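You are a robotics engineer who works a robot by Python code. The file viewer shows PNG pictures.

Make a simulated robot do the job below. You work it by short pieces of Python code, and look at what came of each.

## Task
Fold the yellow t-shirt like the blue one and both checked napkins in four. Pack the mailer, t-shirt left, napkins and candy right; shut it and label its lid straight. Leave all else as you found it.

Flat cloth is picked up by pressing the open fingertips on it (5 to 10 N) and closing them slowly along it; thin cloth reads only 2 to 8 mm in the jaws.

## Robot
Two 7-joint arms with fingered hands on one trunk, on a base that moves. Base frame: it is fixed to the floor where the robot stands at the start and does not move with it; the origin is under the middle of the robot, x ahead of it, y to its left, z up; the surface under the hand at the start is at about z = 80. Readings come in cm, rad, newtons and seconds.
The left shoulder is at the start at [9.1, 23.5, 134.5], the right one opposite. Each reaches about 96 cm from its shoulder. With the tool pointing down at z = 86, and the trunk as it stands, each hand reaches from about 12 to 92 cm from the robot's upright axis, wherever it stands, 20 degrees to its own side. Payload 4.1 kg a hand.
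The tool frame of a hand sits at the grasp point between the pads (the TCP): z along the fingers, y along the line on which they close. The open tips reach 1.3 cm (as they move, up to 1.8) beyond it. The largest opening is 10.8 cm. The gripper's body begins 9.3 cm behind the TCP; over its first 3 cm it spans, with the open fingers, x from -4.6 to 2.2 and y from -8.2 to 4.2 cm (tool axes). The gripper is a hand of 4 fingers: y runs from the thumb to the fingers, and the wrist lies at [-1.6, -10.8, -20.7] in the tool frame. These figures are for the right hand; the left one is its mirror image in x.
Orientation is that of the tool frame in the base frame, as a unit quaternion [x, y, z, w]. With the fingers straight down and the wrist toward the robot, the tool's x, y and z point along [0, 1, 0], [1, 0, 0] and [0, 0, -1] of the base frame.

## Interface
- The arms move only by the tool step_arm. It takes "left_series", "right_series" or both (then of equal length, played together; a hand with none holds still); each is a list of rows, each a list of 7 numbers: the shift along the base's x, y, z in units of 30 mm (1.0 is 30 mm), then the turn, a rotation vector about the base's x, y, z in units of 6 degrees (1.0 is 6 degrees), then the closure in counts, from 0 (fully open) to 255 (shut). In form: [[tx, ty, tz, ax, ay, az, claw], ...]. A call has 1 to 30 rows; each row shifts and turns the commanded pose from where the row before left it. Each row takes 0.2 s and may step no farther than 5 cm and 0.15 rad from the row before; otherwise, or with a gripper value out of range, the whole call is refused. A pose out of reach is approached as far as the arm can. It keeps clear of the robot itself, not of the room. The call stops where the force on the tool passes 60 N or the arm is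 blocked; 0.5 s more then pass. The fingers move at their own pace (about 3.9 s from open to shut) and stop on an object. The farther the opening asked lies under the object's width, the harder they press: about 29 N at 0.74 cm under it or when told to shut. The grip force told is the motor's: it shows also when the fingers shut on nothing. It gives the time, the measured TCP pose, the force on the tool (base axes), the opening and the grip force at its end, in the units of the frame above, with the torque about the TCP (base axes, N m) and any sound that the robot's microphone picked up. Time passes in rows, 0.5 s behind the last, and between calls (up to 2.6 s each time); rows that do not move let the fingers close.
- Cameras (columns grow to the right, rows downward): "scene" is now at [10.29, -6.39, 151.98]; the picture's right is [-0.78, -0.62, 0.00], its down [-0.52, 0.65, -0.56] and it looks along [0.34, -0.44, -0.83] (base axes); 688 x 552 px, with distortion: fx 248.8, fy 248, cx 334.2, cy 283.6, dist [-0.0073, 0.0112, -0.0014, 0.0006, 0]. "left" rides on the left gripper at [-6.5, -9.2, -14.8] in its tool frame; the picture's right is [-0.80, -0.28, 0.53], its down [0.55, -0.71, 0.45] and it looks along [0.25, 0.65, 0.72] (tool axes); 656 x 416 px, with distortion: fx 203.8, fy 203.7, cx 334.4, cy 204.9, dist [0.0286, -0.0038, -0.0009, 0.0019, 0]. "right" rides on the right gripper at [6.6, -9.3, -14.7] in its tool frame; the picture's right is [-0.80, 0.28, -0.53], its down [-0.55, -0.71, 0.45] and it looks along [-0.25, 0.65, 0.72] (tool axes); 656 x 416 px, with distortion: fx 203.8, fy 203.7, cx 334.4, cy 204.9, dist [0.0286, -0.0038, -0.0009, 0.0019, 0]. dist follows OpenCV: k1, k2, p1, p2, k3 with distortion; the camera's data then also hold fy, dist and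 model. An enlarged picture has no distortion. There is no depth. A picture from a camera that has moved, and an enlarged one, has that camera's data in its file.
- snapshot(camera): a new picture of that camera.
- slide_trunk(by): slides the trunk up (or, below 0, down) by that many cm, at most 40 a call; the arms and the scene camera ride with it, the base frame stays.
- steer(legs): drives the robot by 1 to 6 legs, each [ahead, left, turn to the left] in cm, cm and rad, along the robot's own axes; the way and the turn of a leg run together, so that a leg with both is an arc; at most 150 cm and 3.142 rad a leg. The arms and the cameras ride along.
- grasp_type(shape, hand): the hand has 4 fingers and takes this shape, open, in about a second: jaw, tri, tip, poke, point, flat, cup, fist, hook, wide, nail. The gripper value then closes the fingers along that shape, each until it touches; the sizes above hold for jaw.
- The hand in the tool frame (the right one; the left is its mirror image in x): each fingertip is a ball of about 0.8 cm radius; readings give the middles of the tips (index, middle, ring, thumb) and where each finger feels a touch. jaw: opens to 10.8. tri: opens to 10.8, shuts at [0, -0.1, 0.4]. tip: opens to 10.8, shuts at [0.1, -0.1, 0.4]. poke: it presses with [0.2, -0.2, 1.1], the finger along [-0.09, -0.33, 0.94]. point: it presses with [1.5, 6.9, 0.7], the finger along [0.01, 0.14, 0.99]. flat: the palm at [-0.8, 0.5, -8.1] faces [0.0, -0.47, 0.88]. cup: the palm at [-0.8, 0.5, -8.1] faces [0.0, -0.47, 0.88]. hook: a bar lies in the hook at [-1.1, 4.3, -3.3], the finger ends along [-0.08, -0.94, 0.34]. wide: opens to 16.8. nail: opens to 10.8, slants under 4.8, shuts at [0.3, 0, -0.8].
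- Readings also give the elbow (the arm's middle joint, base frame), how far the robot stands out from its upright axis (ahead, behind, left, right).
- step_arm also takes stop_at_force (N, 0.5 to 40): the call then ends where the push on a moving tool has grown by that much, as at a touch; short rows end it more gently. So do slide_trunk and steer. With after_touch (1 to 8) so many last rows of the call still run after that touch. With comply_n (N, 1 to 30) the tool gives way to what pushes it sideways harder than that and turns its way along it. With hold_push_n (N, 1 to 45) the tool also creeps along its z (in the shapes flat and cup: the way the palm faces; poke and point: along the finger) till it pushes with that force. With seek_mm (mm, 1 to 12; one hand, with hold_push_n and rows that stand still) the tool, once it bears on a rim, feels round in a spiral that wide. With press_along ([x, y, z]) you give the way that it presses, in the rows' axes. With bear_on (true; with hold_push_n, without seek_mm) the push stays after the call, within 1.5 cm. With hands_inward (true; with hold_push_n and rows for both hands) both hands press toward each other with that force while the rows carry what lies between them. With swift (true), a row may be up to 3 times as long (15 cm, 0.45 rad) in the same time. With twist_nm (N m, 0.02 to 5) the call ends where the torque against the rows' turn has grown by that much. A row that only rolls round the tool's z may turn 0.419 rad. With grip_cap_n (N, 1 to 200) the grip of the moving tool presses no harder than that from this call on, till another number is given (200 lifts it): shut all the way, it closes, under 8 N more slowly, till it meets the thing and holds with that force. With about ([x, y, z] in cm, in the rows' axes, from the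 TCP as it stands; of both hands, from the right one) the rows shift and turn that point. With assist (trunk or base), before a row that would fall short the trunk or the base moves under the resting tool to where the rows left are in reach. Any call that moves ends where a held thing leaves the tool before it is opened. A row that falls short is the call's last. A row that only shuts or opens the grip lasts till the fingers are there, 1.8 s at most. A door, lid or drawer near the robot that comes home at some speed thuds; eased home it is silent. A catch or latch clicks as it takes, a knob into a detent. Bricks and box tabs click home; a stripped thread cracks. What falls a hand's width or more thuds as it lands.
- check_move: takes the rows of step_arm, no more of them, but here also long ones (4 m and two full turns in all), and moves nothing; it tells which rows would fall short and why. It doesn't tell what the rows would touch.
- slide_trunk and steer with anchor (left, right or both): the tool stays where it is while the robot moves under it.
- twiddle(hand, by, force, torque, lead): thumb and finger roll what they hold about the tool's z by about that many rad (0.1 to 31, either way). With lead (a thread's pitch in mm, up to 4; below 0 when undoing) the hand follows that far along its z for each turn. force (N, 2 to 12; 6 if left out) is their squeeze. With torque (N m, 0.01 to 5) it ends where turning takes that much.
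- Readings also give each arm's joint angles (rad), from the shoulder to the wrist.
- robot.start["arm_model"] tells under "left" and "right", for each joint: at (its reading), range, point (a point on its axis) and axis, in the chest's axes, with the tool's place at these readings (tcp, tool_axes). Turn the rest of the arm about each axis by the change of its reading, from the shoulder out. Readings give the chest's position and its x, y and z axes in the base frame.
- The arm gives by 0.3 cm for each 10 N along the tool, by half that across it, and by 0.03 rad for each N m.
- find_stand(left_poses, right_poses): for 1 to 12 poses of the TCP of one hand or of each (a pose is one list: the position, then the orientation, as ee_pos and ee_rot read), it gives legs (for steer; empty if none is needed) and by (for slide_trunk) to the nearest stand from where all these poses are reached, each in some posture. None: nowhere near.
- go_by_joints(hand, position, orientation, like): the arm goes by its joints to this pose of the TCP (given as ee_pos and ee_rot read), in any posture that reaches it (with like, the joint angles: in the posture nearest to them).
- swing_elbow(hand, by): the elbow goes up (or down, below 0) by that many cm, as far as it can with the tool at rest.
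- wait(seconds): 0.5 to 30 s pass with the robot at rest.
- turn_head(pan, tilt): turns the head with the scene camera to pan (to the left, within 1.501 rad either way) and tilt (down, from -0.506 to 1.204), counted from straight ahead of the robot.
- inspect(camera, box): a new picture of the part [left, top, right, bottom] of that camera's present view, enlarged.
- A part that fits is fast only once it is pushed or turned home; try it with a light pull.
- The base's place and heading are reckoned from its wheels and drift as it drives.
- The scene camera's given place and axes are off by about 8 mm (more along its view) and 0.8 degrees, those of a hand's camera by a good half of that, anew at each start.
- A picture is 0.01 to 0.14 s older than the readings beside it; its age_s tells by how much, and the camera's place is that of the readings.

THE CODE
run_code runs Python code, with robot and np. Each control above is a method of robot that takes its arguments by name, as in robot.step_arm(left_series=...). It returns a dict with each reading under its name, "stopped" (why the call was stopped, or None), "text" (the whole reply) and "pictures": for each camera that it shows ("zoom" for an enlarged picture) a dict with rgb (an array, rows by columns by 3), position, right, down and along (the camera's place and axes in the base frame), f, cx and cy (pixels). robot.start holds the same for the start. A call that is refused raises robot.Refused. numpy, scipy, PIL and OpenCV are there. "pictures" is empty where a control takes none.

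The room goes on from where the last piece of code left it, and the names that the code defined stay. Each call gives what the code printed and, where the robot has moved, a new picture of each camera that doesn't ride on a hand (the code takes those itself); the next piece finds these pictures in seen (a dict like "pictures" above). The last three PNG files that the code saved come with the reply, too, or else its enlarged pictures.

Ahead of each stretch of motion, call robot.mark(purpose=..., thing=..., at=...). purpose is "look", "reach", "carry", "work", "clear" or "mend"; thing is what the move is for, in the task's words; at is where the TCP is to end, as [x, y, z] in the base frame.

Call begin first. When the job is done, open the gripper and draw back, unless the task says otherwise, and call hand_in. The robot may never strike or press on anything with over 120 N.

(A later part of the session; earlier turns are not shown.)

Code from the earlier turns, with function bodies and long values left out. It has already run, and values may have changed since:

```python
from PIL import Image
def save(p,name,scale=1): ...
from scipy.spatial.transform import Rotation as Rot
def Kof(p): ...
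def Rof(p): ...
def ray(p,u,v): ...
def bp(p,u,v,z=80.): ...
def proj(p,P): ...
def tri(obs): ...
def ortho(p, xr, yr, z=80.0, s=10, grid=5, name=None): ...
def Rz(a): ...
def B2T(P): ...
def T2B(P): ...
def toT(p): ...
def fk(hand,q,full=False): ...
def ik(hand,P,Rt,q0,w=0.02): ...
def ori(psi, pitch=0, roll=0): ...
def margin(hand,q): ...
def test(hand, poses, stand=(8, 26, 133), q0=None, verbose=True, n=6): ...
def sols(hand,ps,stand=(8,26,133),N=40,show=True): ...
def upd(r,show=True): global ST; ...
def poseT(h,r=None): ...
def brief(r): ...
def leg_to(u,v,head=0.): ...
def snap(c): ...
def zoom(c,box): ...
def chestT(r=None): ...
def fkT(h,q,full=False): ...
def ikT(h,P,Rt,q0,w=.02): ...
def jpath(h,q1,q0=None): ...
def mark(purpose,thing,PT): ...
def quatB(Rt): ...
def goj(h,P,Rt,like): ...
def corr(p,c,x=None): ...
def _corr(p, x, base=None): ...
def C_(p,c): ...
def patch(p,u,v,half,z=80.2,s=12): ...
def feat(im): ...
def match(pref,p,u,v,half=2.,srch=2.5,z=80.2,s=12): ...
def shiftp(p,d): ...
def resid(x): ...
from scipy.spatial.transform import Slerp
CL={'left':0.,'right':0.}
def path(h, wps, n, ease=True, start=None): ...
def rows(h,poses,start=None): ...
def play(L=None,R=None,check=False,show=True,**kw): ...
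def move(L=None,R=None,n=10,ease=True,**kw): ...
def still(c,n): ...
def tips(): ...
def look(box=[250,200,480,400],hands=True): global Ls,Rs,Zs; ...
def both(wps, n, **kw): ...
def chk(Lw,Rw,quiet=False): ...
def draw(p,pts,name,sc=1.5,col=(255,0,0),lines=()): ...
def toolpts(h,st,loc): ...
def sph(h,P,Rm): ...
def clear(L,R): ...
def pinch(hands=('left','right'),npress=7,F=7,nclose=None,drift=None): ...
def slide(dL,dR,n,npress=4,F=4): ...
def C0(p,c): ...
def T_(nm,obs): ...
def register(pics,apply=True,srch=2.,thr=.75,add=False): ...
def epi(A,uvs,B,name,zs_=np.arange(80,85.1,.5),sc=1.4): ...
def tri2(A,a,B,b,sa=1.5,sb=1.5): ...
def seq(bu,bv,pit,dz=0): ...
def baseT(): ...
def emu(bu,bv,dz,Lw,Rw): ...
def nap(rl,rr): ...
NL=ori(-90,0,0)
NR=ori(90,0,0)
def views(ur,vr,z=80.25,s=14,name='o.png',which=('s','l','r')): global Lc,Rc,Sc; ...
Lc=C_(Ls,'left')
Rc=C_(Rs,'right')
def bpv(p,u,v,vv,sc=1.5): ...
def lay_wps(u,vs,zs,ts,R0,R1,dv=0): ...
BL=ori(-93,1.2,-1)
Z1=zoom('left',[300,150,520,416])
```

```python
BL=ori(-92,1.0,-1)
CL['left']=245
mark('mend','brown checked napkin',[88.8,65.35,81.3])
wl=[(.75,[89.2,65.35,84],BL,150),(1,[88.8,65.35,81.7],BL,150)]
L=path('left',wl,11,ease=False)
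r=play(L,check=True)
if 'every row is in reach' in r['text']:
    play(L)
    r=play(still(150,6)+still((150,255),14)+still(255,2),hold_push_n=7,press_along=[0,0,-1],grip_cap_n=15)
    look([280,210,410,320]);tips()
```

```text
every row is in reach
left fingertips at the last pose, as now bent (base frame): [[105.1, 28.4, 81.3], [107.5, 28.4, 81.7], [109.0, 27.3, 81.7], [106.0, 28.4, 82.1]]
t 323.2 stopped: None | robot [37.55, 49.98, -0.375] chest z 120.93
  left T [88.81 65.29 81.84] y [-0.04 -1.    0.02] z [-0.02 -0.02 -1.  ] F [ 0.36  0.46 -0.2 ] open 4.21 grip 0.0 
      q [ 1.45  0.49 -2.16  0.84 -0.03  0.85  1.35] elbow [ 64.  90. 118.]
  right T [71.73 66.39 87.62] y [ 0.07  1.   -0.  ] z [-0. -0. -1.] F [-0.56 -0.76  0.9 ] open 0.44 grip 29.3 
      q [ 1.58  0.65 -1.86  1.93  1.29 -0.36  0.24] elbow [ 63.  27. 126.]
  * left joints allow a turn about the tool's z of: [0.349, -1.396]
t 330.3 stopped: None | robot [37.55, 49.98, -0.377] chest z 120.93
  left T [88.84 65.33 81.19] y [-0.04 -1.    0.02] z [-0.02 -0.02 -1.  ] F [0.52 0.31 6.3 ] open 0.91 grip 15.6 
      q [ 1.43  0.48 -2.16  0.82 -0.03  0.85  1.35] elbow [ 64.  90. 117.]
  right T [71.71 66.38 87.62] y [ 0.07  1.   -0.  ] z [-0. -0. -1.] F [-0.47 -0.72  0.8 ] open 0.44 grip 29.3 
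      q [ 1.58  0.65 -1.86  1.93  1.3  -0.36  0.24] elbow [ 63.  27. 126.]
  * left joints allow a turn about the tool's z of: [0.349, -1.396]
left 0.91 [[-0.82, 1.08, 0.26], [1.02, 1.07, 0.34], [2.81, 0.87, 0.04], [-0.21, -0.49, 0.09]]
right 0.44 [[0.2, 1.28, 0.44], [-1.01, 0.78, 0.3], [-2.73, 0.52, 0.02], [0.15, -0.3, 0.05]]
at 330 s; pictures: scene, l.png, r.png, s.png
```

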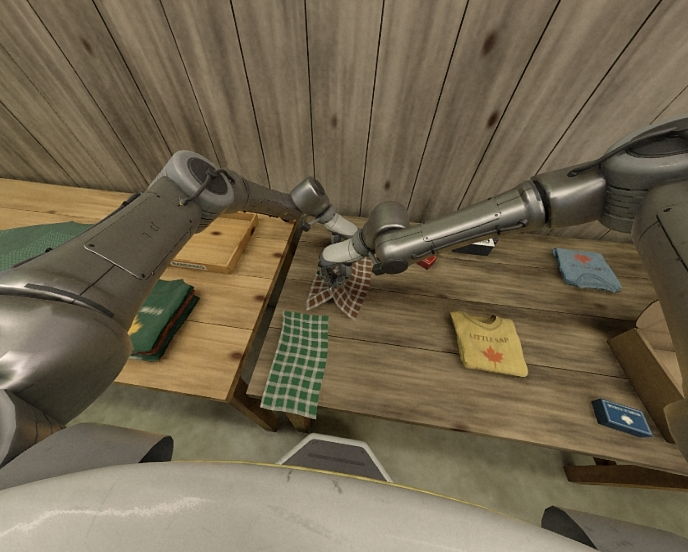

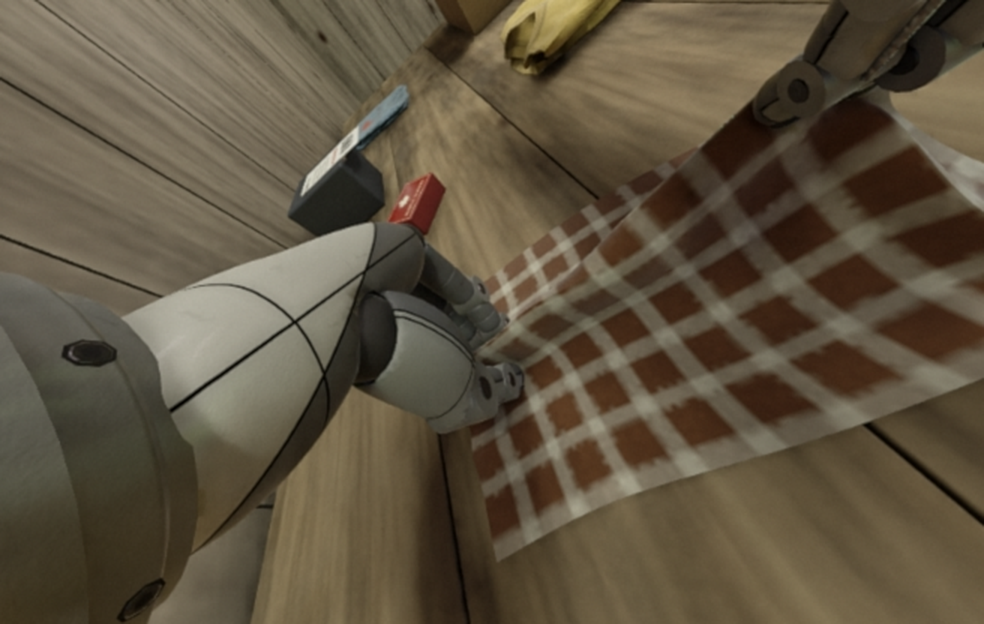

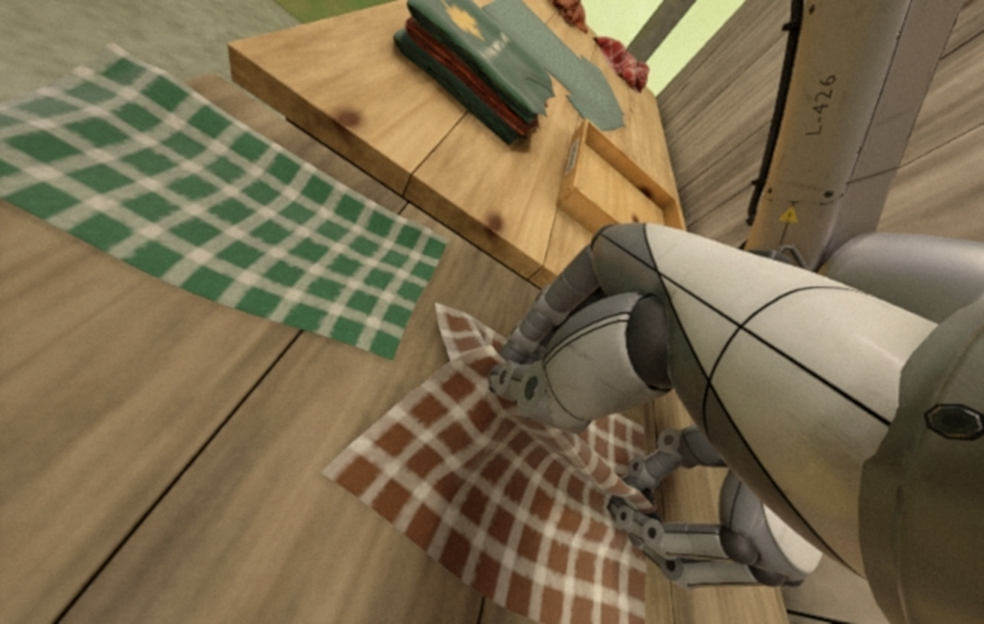

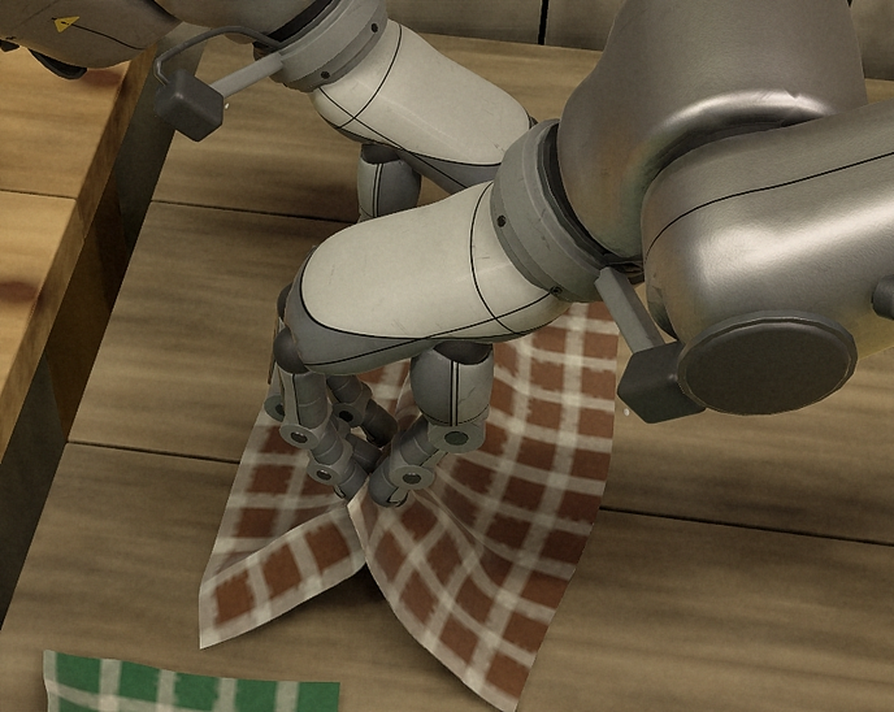

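```python
mark('work','brown checked napkin',[79.5,64.5,98])
move([(1,[89.3,64.9,85.8],ori(-90,0,-1),255)],[(1,[69.5,64.5,87.4],ori(89,0,0),255)],n=5)
upd(robot.slide_trunk(by=12))
look([270,180,420,330]);tips()
```

```text
t 331.8 stopped: None | robot [37.55, 49.98, -0.375] chest z 120.93
  left T [89.14 64.89 85.58] y [-0. -1. -0.] z [-0.02  0.   -1.  ] F [-2.27  1.69 -0.1 ] open 0.57 grip 15.1 
      q [ 1.52  0.52 -2.17  0.91 -0.05  0.83  1.45] elbow [ 64.  90. 121.]
  right T [69.63 64.49 87.36] y [0.02 1.   0.  ] z [ 0.  0. -1.] F [ 2.49  0.22 -0.2 ] open 0.44 grip 28.5 
      q [ 1.57  0.7  -1.87  2.    1.27 -0.36  0.2 ] elbow [ 63.  25. 126.]
  * left joints allow a turn about the tool's z of: [0.349, -1.92]
  * right joints allow a turn about the tool's z of: [2.618, 0.0]
t 334.0 stopped: None | robot [37.55, 49.98, -0.375] chest z 132.82
  left T [89.21 64.89 97.51] y [-0. -1. -0.] z [-0.02  0.   -1.  ] F [-4.27  0.48  0.6 ] open 0.57 grip 15.0 
      q [ 1.53  0.52 -2.18  0.91 -0.04  0.83  1.45] elbow [ 64.  90. 133.]
  right T [69.66 64.46 99.32] y [0.02 1.   0.  ] z [ 0.  0. -1.] F [ 3.    0.85 -0.8 ] open 0.44 grip 29.3 
      q [ 1.58  0.7  -1.88  2.01  1.27 -0.35  0.21] elbow [ 63.  25. 138.]
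left 0.57 [[-0.73, 1.07, 0.34], [0.94, 1.07, 0.41], [2.76, 0.6, 0.02], [-0.28, -0.37, 0.03]]
right 0.44 [[0.2, 1.28, 0.44], [-1.01, 0.78, 0.3], [-2.73, 0.52, 0.02], [0.15, -0.3, 0.05]]
at 334 s; pictures: scene, l.png, r.png, s.png
```

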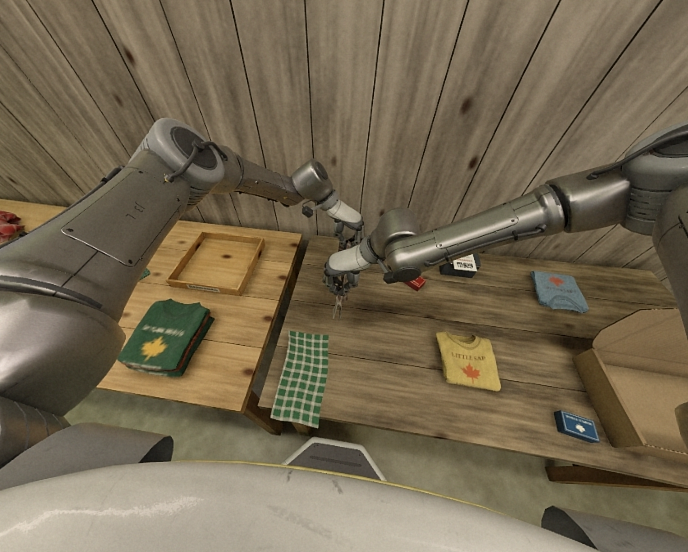

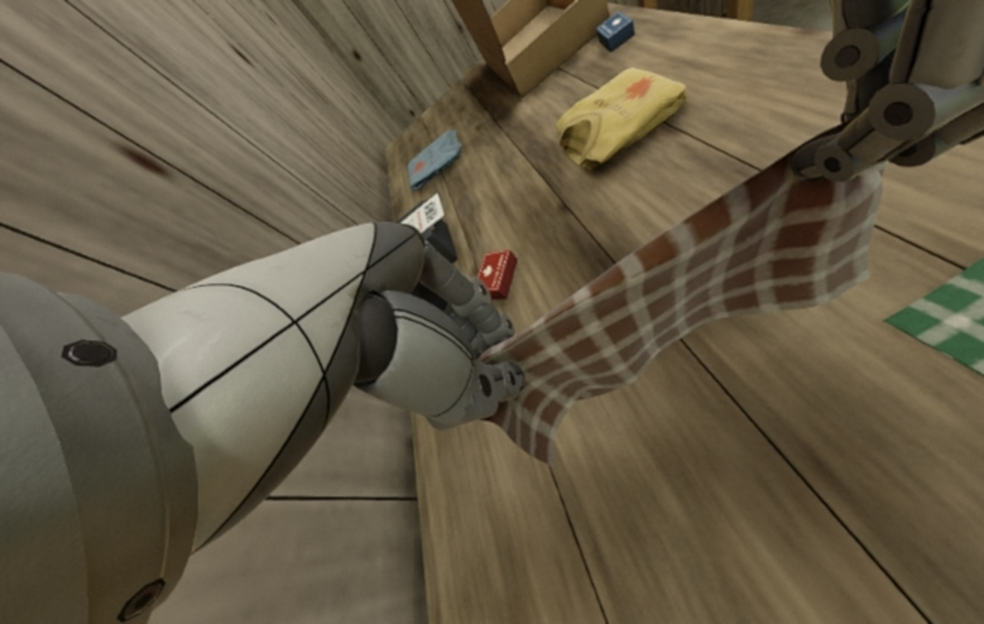

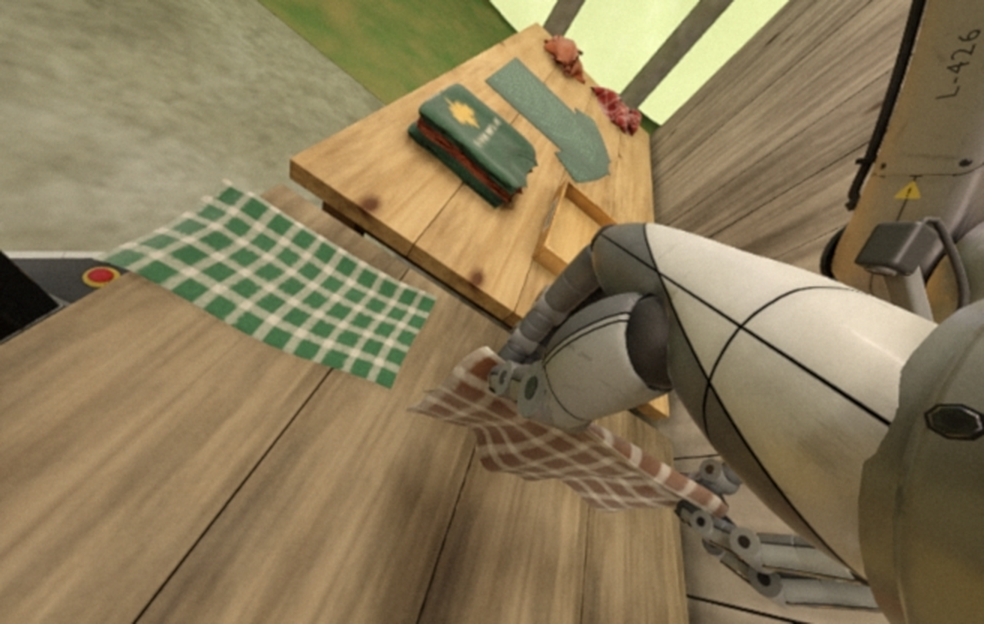

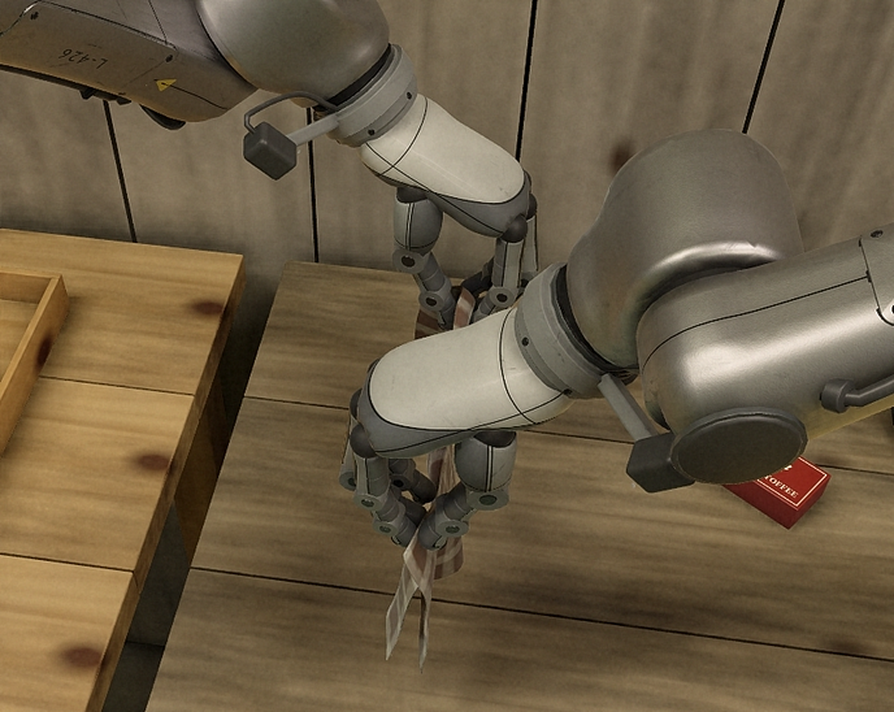

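```python
Sc=C_(Zs,'scene');Lc=C_(Ls,'left');Rc=C_(Rs,'right')
print('left near',tri2(Lc,(868,277),Sc,(388,660),1.5,1.3),tri2(Rc,(424,393),Sc,(388,660),1.5,1.3))
print('right near',tri2(Rc,(408,410),Sc,(421,674),1.5,1.3))
print('far',tri2(Lc,(549,463),Rc,(645,509)),tri2(Lc,(549,463),Rc,(607,510)))
Lw=[([61.2,65,95],NL),([61.2,60,90],ori(-90,-8,0)),([61.2,49,82.6],ori(-90,-25,0)),([61.2,45,85],ori(-90,-20,0))]
Rw=[([42,64.5,96.5],NR),([42,59.5,91.5],ori(90,8,0)),([42,46.5,82.6],ori(90,20,0)),([42,43.5,85],ori(90,20,0))]
for bv in (60,63): emu(-1,bv,0,Lw,Rw)
```

```text
left near (array([68.02, 66.26, 87.1 ]), array([0.09, 0.09])) (array([68.27, 66.31, 86.45]), array([0.12, 0.12]))
right near (array([67.55, 64.17, 86.69]), array([0.01, 0.01]))
far (array([92.85, 66.82, 88.64]), array([1.59, 1.59])) (array([94.36, 66.24, 82.98]), array([0.68, 0.68]))
    every row is in reach
    every row is in reach
at 335 s; pictures: scene
```

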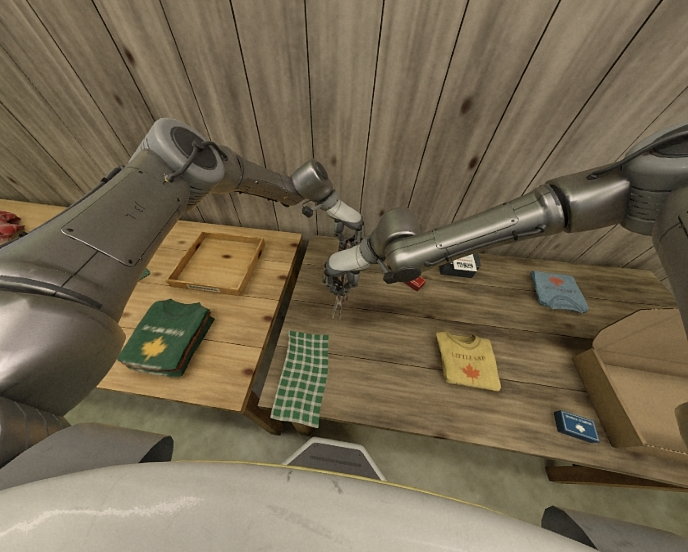

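```python
mark('carry','brown checked napkin',[51.5,64,96])
upd(robot.steer(legs=[leg_to(-1,62.5)]),show=False)
Zs=zoom('scene',[260,200,440,380]);register([Zs,zoom('scene',[400,200,688,440]),zoom('scene',[360,190,560,380])])
print(poseT('left')[0],poseT('right')[0])
def W(ts,u,vs,zs,R0,R1,t0):
    sl=Slerp([0,1],Rot.from_matrix([R0,R1]))
    return [(t,[u,v,z],sl(max(0,(t-t0)/(1-t0))).as_matrix(),255) for t,v,z in zip(ts,vs,zs)]
ts=[.3,.42,.55,.78,1]
wr=W(ts,41.9,[63.6,62,58.5,52.5,46.5],[95.8,92.8,91.3,86.5,82.5],NR,ori(90,20,0),.42)
wl=W(ts,61.1,[64.2,62.7,59.6,54.3,48.8],[94,91,89.6,85.4,82.6],ori(-90,0,-1),ori(-90,-28,-1),.42)
L=path('left',wl,20);R=path('right',wr,20)
r=play(L,R,check=True);print(clear(L,R).min())
if 'every row is in reach' in r['text']:
    mark('work','brown checked napkin',[51.5,47.5,82.5])
    play(L,R);look([310,260,450,390]);views((35,72),(38,68),s=15)
```

```text
matches 73 inliers 40 shift [0.11 0.04] turn deg 0.05 centre [77.89  3.16]
[71.35 67.64 97.58] [51.8  67.14 99.35]
every row is in reach
left fingertips at the last pose, as now bent (base frame): [[73.6, 23.1, 81.7], [75.3, 22.5, 81.7], [77.1, 22.1, 82.3], [74.6, 24.0, 82.6]]
right fingertips at the last pose, as now bent (base frame): [[56.3, 29.6, 82.5], [57.3, 28.8, 82.5], [58.7, 27.8, 82.7], [55.7, 28.2, 82.3]]
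11.1
t 342.9 stopped: None | robot [21.58, 59.1, -0.369] chest z 132.87
  left T [61.19 48.7  82.54] y [ 0.   -0.88 -0.47] z [-0.02  0.47 -0.88] F [-3.    0.54  0.  ] open 0.39 grip 14.5 
      q [ 1.3  -0.25 -2.58  0.1  -0.28  1.03  2.03] elbow [ 38.  69. 118.]
  right T [41.88 46.39 82.47] y [-0.    0.94  0.34] z [ 0.    0.34 -0.94] F [2.45 0.32 1.3 ] open 0.44 grip 28.6 
      q [ 1.06  1.05 -2.12  1.9   0.68  0.34  0.08] elbow [ 34.  11. 126.]
  * left joints allow a turn about the tool's z of: [0.0, 0.0]
  * right joints allow a turn about the tool's z of: [2.793, -4.189]
at 343 s; pictures: scene, r.png, s.png, o.png
```

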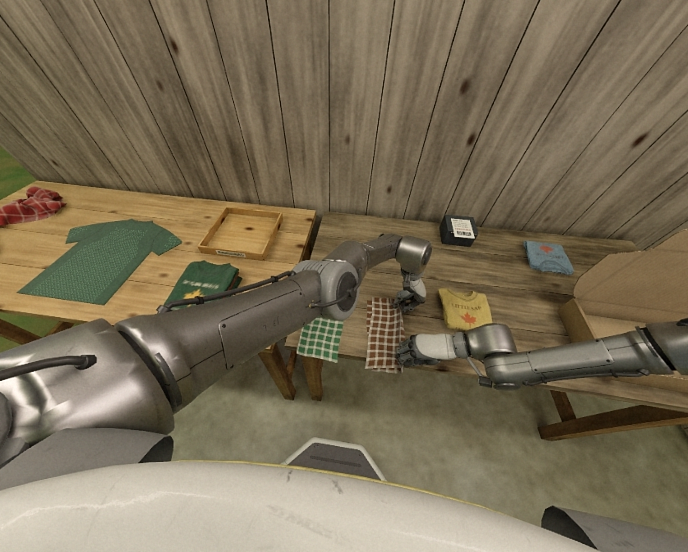

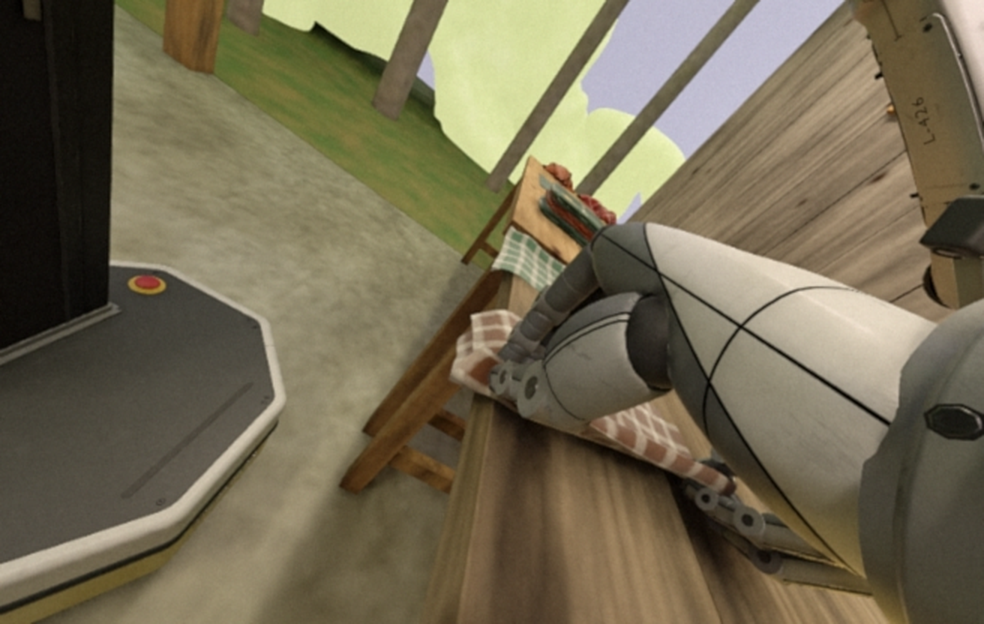

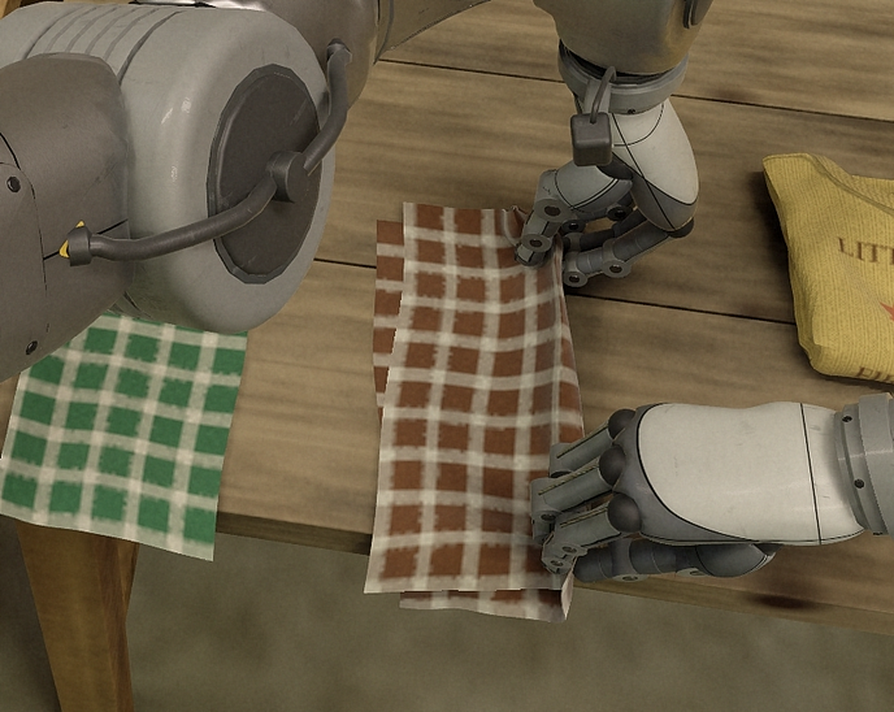

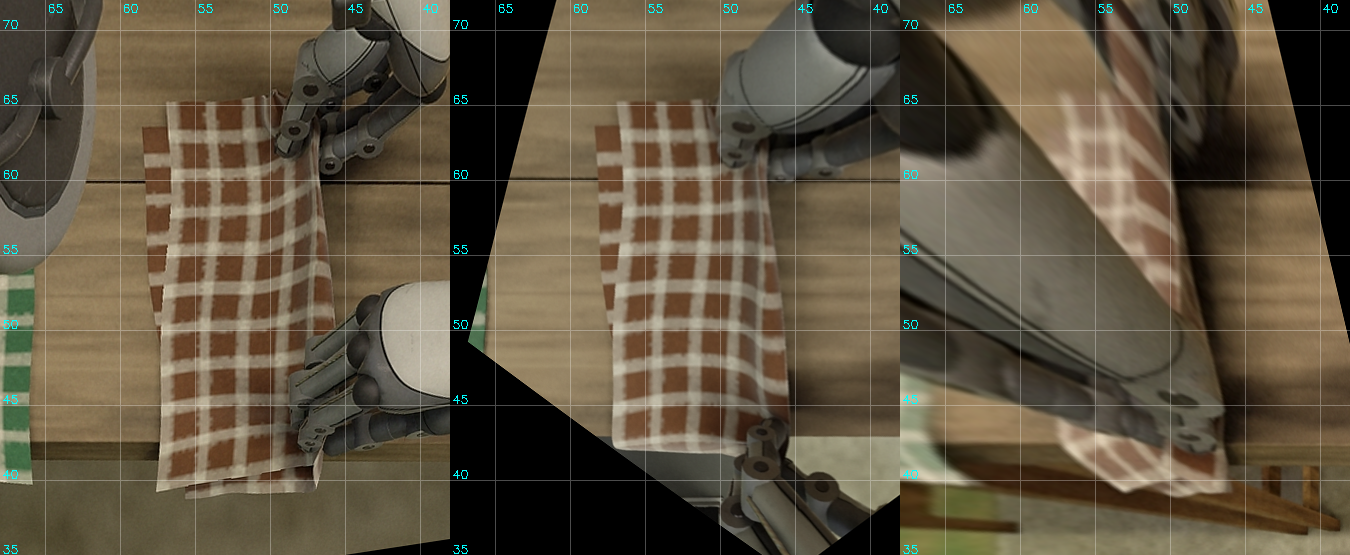

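```python
wl=[(.45,[61.2,48.2,82.7],ori(-90,-25,-1),200),(1,[60.8,44.8,84.4],ori(-90,-17,0),165)]
wr=[(.45,[41.9,45.9,82.6],None,200),(1,[41.9,43.6,84.6],ori(90,18,0),165)]
L=path('left',wl,8,ease=False);R=path('right',wr,8,ease=False)
r=play(L,R,check=True)
if 'every row is in reach' in r['text']:
    mark('clear','brown checked napkin',[51.5,44,84.5])
    play(L,R);look([310,260,450,390]);views((35,72),(38,68),s=15)
```

```text
every row is in reach
left fingertips at the last pose, as now bent (base frame): [[71.8, 19.7, 83.8], [73.5, 19.1, 83.9], [75.3, 18.8, 84.4], [72.9, 20.7, 84.5]]
right fingertips at the last pose, as now bent (base frame): [[55.3, 27.0, 84.6], [56.3, 26.2, 84.6], [57.7, 25.2, 84.8], [54.7, 25.6, 84.4]]
t 346.1 stopped: None | robot [21.58, 59.1, -0.369] chest z 132.83
  left T [60.51 45.12 84.42] y [-0.   -0.96 -0.29] z [-0.    0.29 -0.96] F [ 0.04 -0.09  0.6 ] open 3.59 grip 0.1 
      q [ 1.41 -0.08 -2.13  0.5  -0.59  0.77  2.07] elbow [ 42.  72. 123.]
  right T [41.98 43.71 84.6 ] y [0.   0.95 0.32] z [ 0.    0.32 -0.95] F [-0.11  0.28  1.6 ] open 3.54 grip 0.1 
      q [ 1.13  1.12 -2.18  1.95  0.64  0.36  0.12] elbow [ 33.  10. 129.]
  * left joints allow a turn about the tool's z of: [0.0, -0.524]
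  * right joints allow a turn about the tool's z of: [0.349, -4.189]
at 346 s; pictures: scene, r.png, s.png, o.png
```

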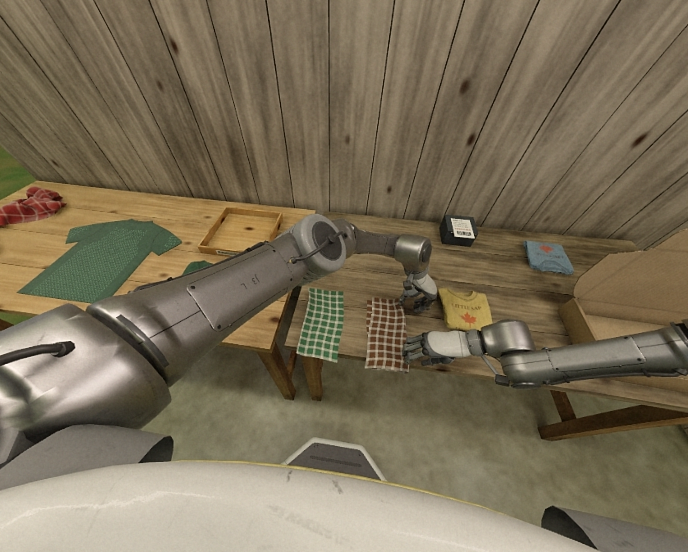

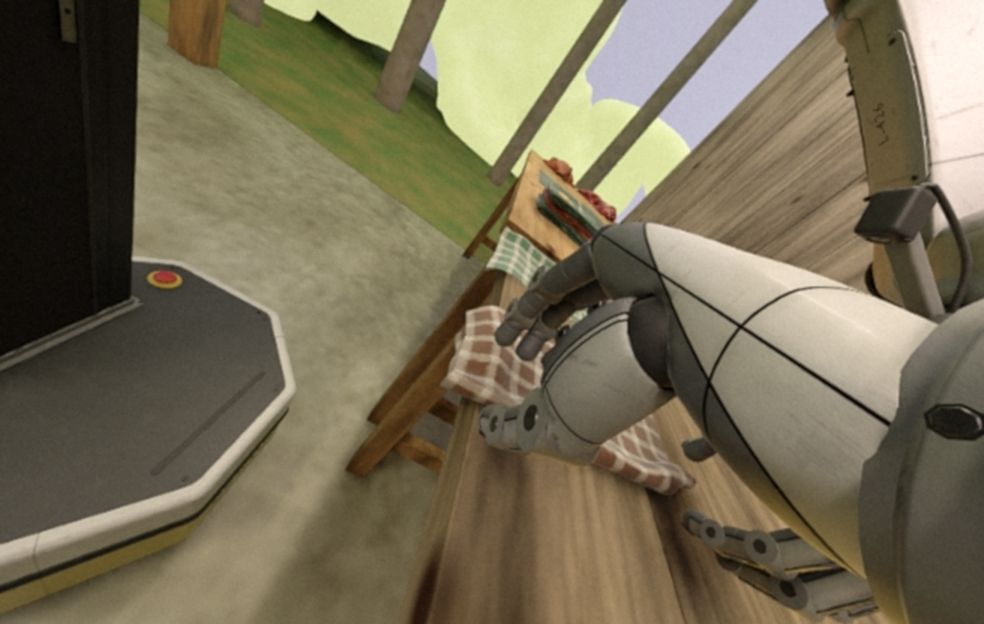

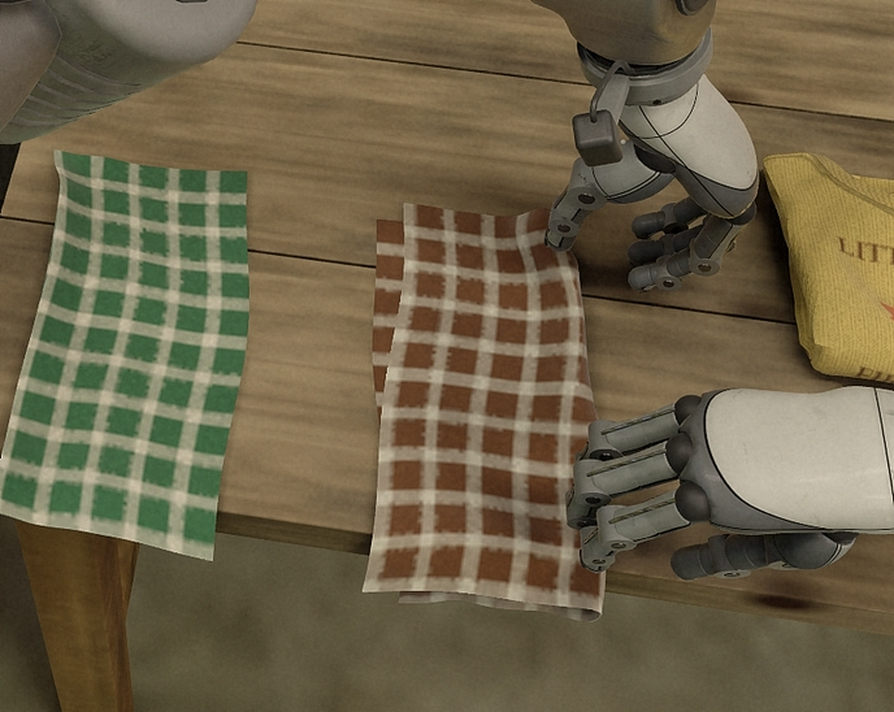

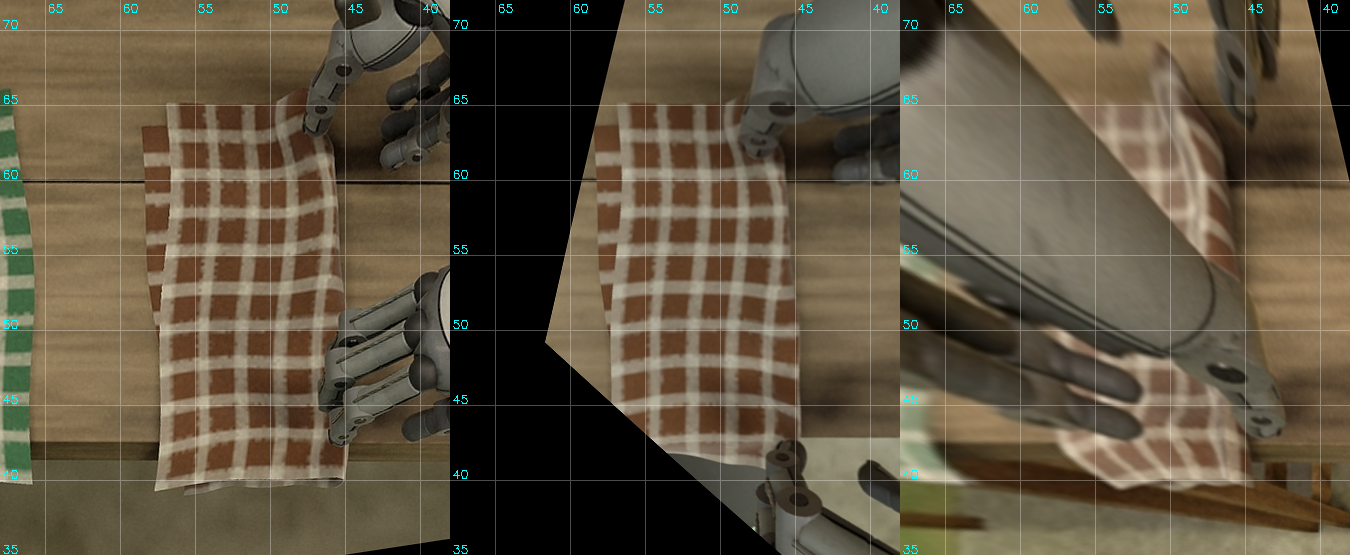

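```python
Z1=zoom('right',[380,260,520,360]);save(Z1,'r.png',1.3)
Z2=zoom('right',[280,140,380,280]);save(Z2,'r2.png',1.5)
Z3=zoom('scene',[380,285,425,320]);save(Z3,'s.png',1)
print(tri2(Rc,(696,482),Sc,(548,209),1.5,1.3))
print('top near L',tri2(Rc,(466,310),Sc,(363,592),1.5,1.3),'crease near',tri2(Rc,(444,386),Sc,(600,617),1.5,1.3))
print('green near R',tri2(Rc,(487,266),Sc,(213,560),1.5,1.3))
```

```text
(array([64.67, 47.97, 82.16]), array([0.03, 0.03]))
top near L (array([40.15, 57.43, 77.68]), array([0.06, 0.06])) crease near (array([39.99, 44.99, 79.76]), array([0.03, 0.03]))
green near R (array([40.11, 65.84, 79.39]), array([0.02, 0.02]))
at 346 s; pictures: r.png, r2.png, s.png
```

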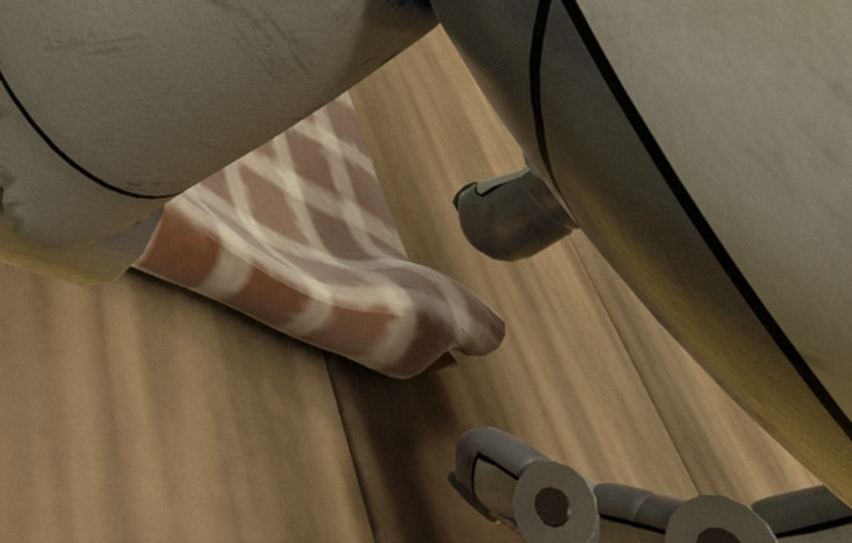

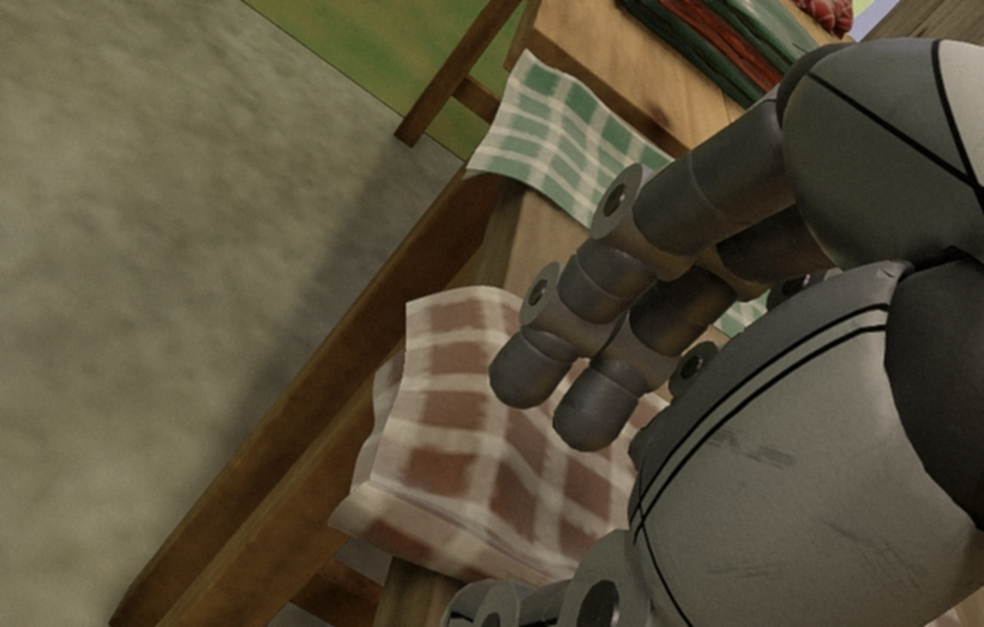

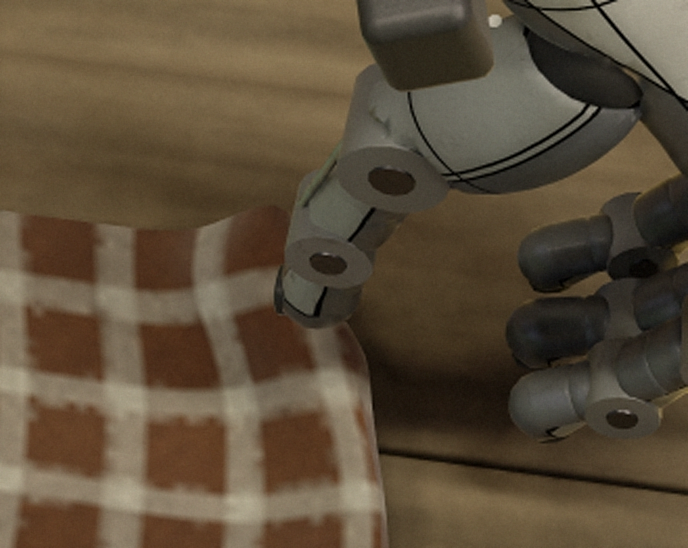

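```python
def flat(vl,vr,ro=20,ya=0):
    Lw=[];Rw=[]
    for (u,z,p) in [(37,87,25),(36,80,60),(42.5,79,60),(41.3,81.3,60),(45,86,15),(54,87,-15),(63.5,83,-35)]:
        Lw.append((np.array([u,vl,z]),ori(-ya,p,-ro)));Rw.append((np.array([u,vr,z]),ori(ya,p,ro)))
    return Lw,Rw
a=flat(54.4,46);b=flat(77.5,67.4)
print(clear([(p,r_,0) for p,r_ in a[0]],[(p,r_,0) for p,r_ in a[1]]))
preL=[([52,52,90],ori(-45,0,-10))];preR=[([40,42,89],ori(45,20,10))]
for bv in (62.5,56,50):
    print(bv);emu(-1,bv,0,preL+a[0],preR+a[1])
for bv in (62.5,72):
    print(bv);emu(-1,bv,0,preL+b[0],preR+b[1])
```

```text
[1.9 1.9 1.9 1.9 1.9 1.9 1.9]
62.5
    every row is in reach
56
    every row is in reach
50
    every row is in reach
62.5
    every row is in reach
72
    every row is in reach
at 346 s; pictures: scene
```

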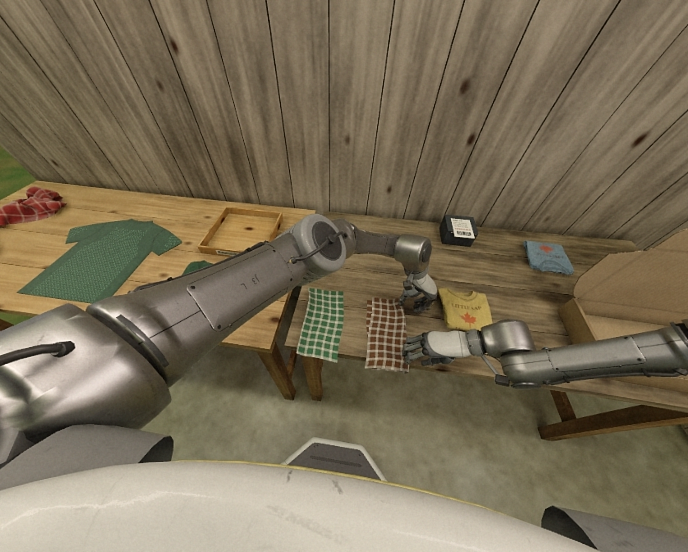

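```python
GL=ori(0,60,-20);GR=ori(0,60,20)
wl=[(.3,[55,51,89.5],ori(-58,-3,-8),130),(.7,[40,56,87],ori(-15,35,-17),80),(1,[37,54.4,79.6],GL,70)]
wr=[(.3,[40,42,87],ori(58,25,8),130),(.7,[36,44,85],ori(15,45,17),80),(1,[37,46.0,79.6],GR,70)]
L=path('left',wl,21);R=path('right',wr,21);print(clear(L,R))
r=play(L,R,check=True)
if 'every row is in reach' in r['text']:
    mark('reach','brown checked napkin',[37,50.2,79.6])
    play(L,R);look([330,300,450,410]);tips()
```

```text
[11.6 11.6 11.4 11.3 11.5 11.8 12.2 12.7 12.5 12.  10.9 10.1  9.4  8.9  8.3  7.6  7.   6.4  4.8  3.2  1.9]
every row is in reach
left fingertips at the last pose, as now bent (base frame): [[55.3, 36.1, 82.0], [56.5, 37.5, 81.7], [57.4, 39.1, 81.7], [53.5, 37.9, 77.2]]
right fingertips at the last pose, as now bent (base frame): [[52.8, 30.1, 81.8], [52.7, 28.4, 81.5], [52.3, 26.5, 81.4], [50.2, 30.0, 77.1]]
t 351.4 stopped: None | robot [21.58, 59.1, -0.369] chest z 132.8
  left T [37.14 54.37 79.77] y [ 0.5  -0.    0.87] z [ 0.82 -0.34 -0.47] F [-0.34 -3.25 -1.7 ] open 8.03 grip 0.0 
      q [ 0.46  0.18 -1.99  1.21 -1.26 -1.68  2.43] elbow [23. 90. 98.]
  right T [37.03 45.99 79.58] y [0.5  0.   0.87] z [ 0.81  0.35 -0.47] F [ 1.22 -1.46  1.3 ] open 8.03 grip 0.1 
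      q [-0.46  0.44 -0.71  1.75  0.66  0.7  -0.38] elbow [ -9.  25. 100.]
  * left joints allow a turn about the tool's z of: [3.142, -1.047]
  * right joints allow a turn about the tool's z of: [0.873, -4.538]
left 8.03 [[-0.94, 4.57, 0.51], [0.92, 4.74, 0.42], [2.84, 4.71, 0.07], [0.45, -4.7, 0.33]]
right 8.03 [[0.89, 4.65, 0.36], [-1.0, 4.65, 0.37], [-2.84, 4.72, -0.03], [-0.49, -4.56, 0.34]]
at 351 s; pictures: scene, l.png, r.png, s.png
```

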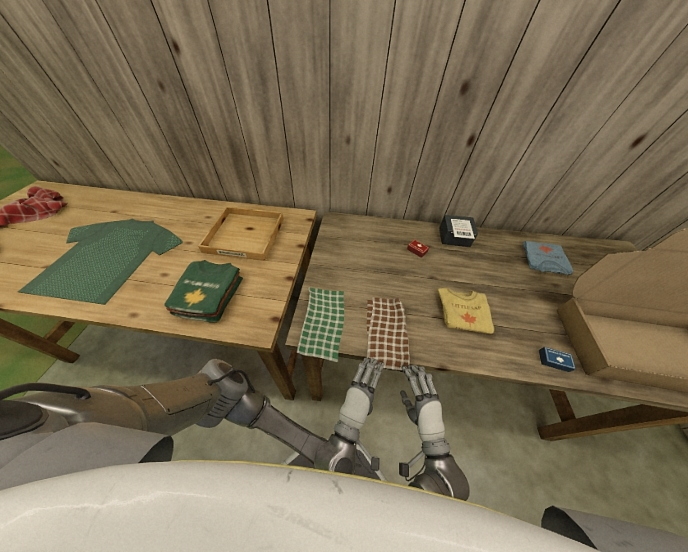

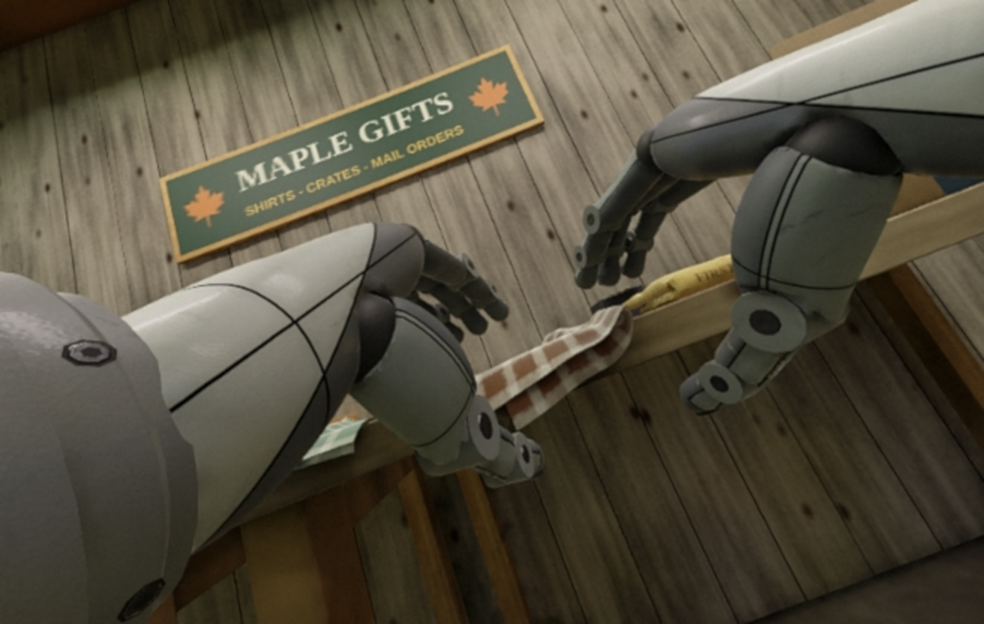

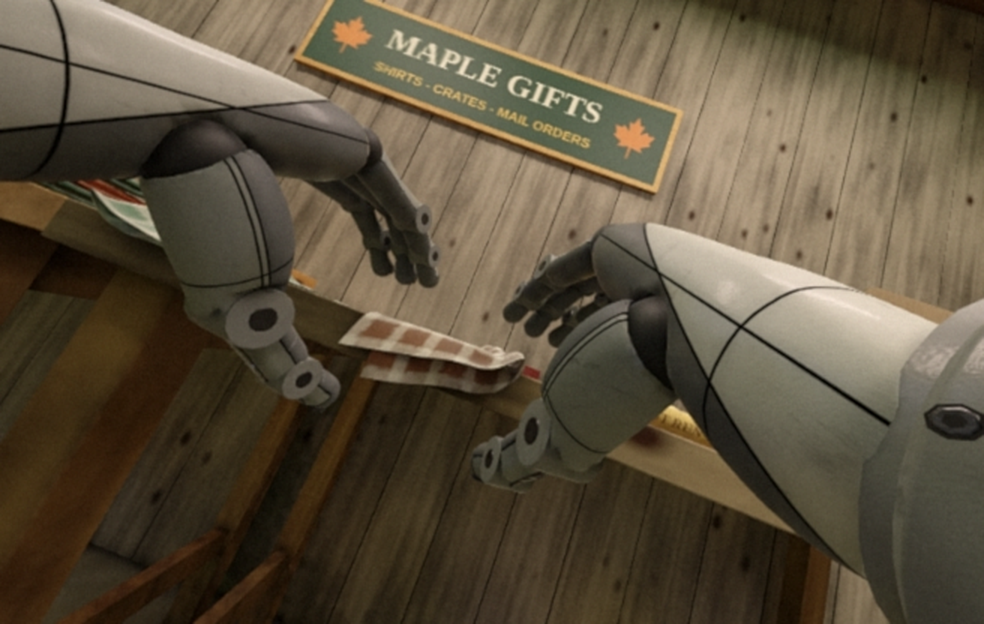

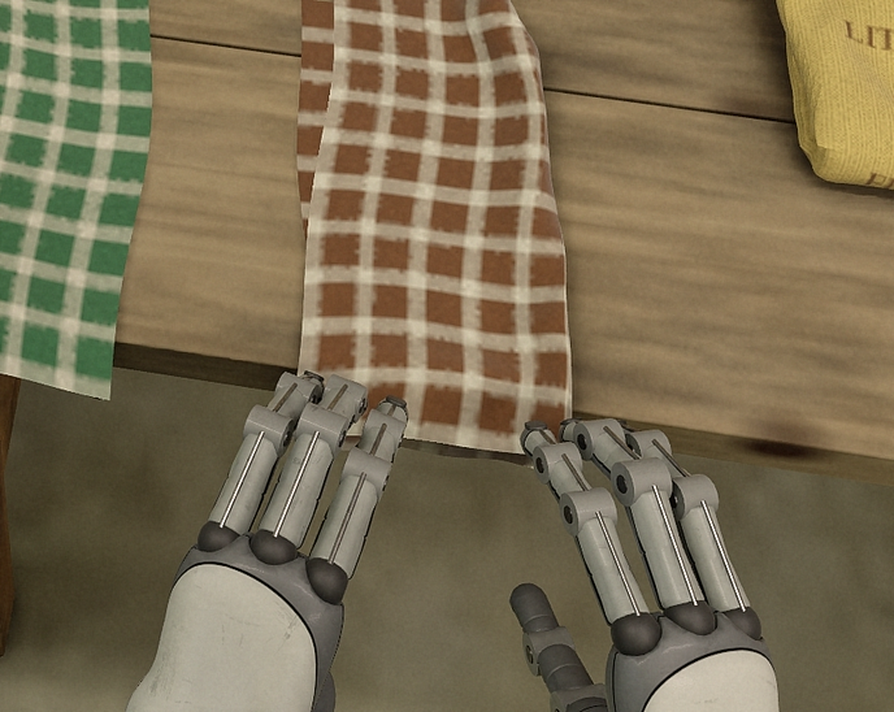

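```python
Sc=C_(Zs,'scene');Lc=C_(Ls,'left');Rc=C_(Rs,'right')
Z1=zoom('left',[300,190,440,300]);Z2=zoom('right',[215,195,365,285])
Image.fromarray(np.vstack([Z1['rgb'],Z2['rgb']])).resize((1100,1400),Image.LANCZOS).save('o.png')
print('bottom corner',tri2(Lc,(516,428),Rc,(361,376)))
print('crease top',tri2(Lc,(626,309),Rc,(523,357)))
print('bottom near crease',tri2(Lc,(603,370),Rc,(478,393)))
print('top corner',tri2(Rc,(339,343),Sc,(297,415),1.5,1.3))
a=flat(54.2,46.2);chk(a[0][2:],a[1][2:])
```

```text
bottom corner (array([40.09, 55.17, 75.99]), array([0.06, 0.06]))
crease top (array([38.74, 45.61, 80.76]), array([0.14, 0.14]))
bottom near crease (array([43.6 , 47.48, 77.18]), array([0.13, 0.13]))
top corner (array([41.16, 57.42, 77.41]), array([0.52, 0.52]))
    every row is in reach
at 351 s; pictures: scene, o.png
```

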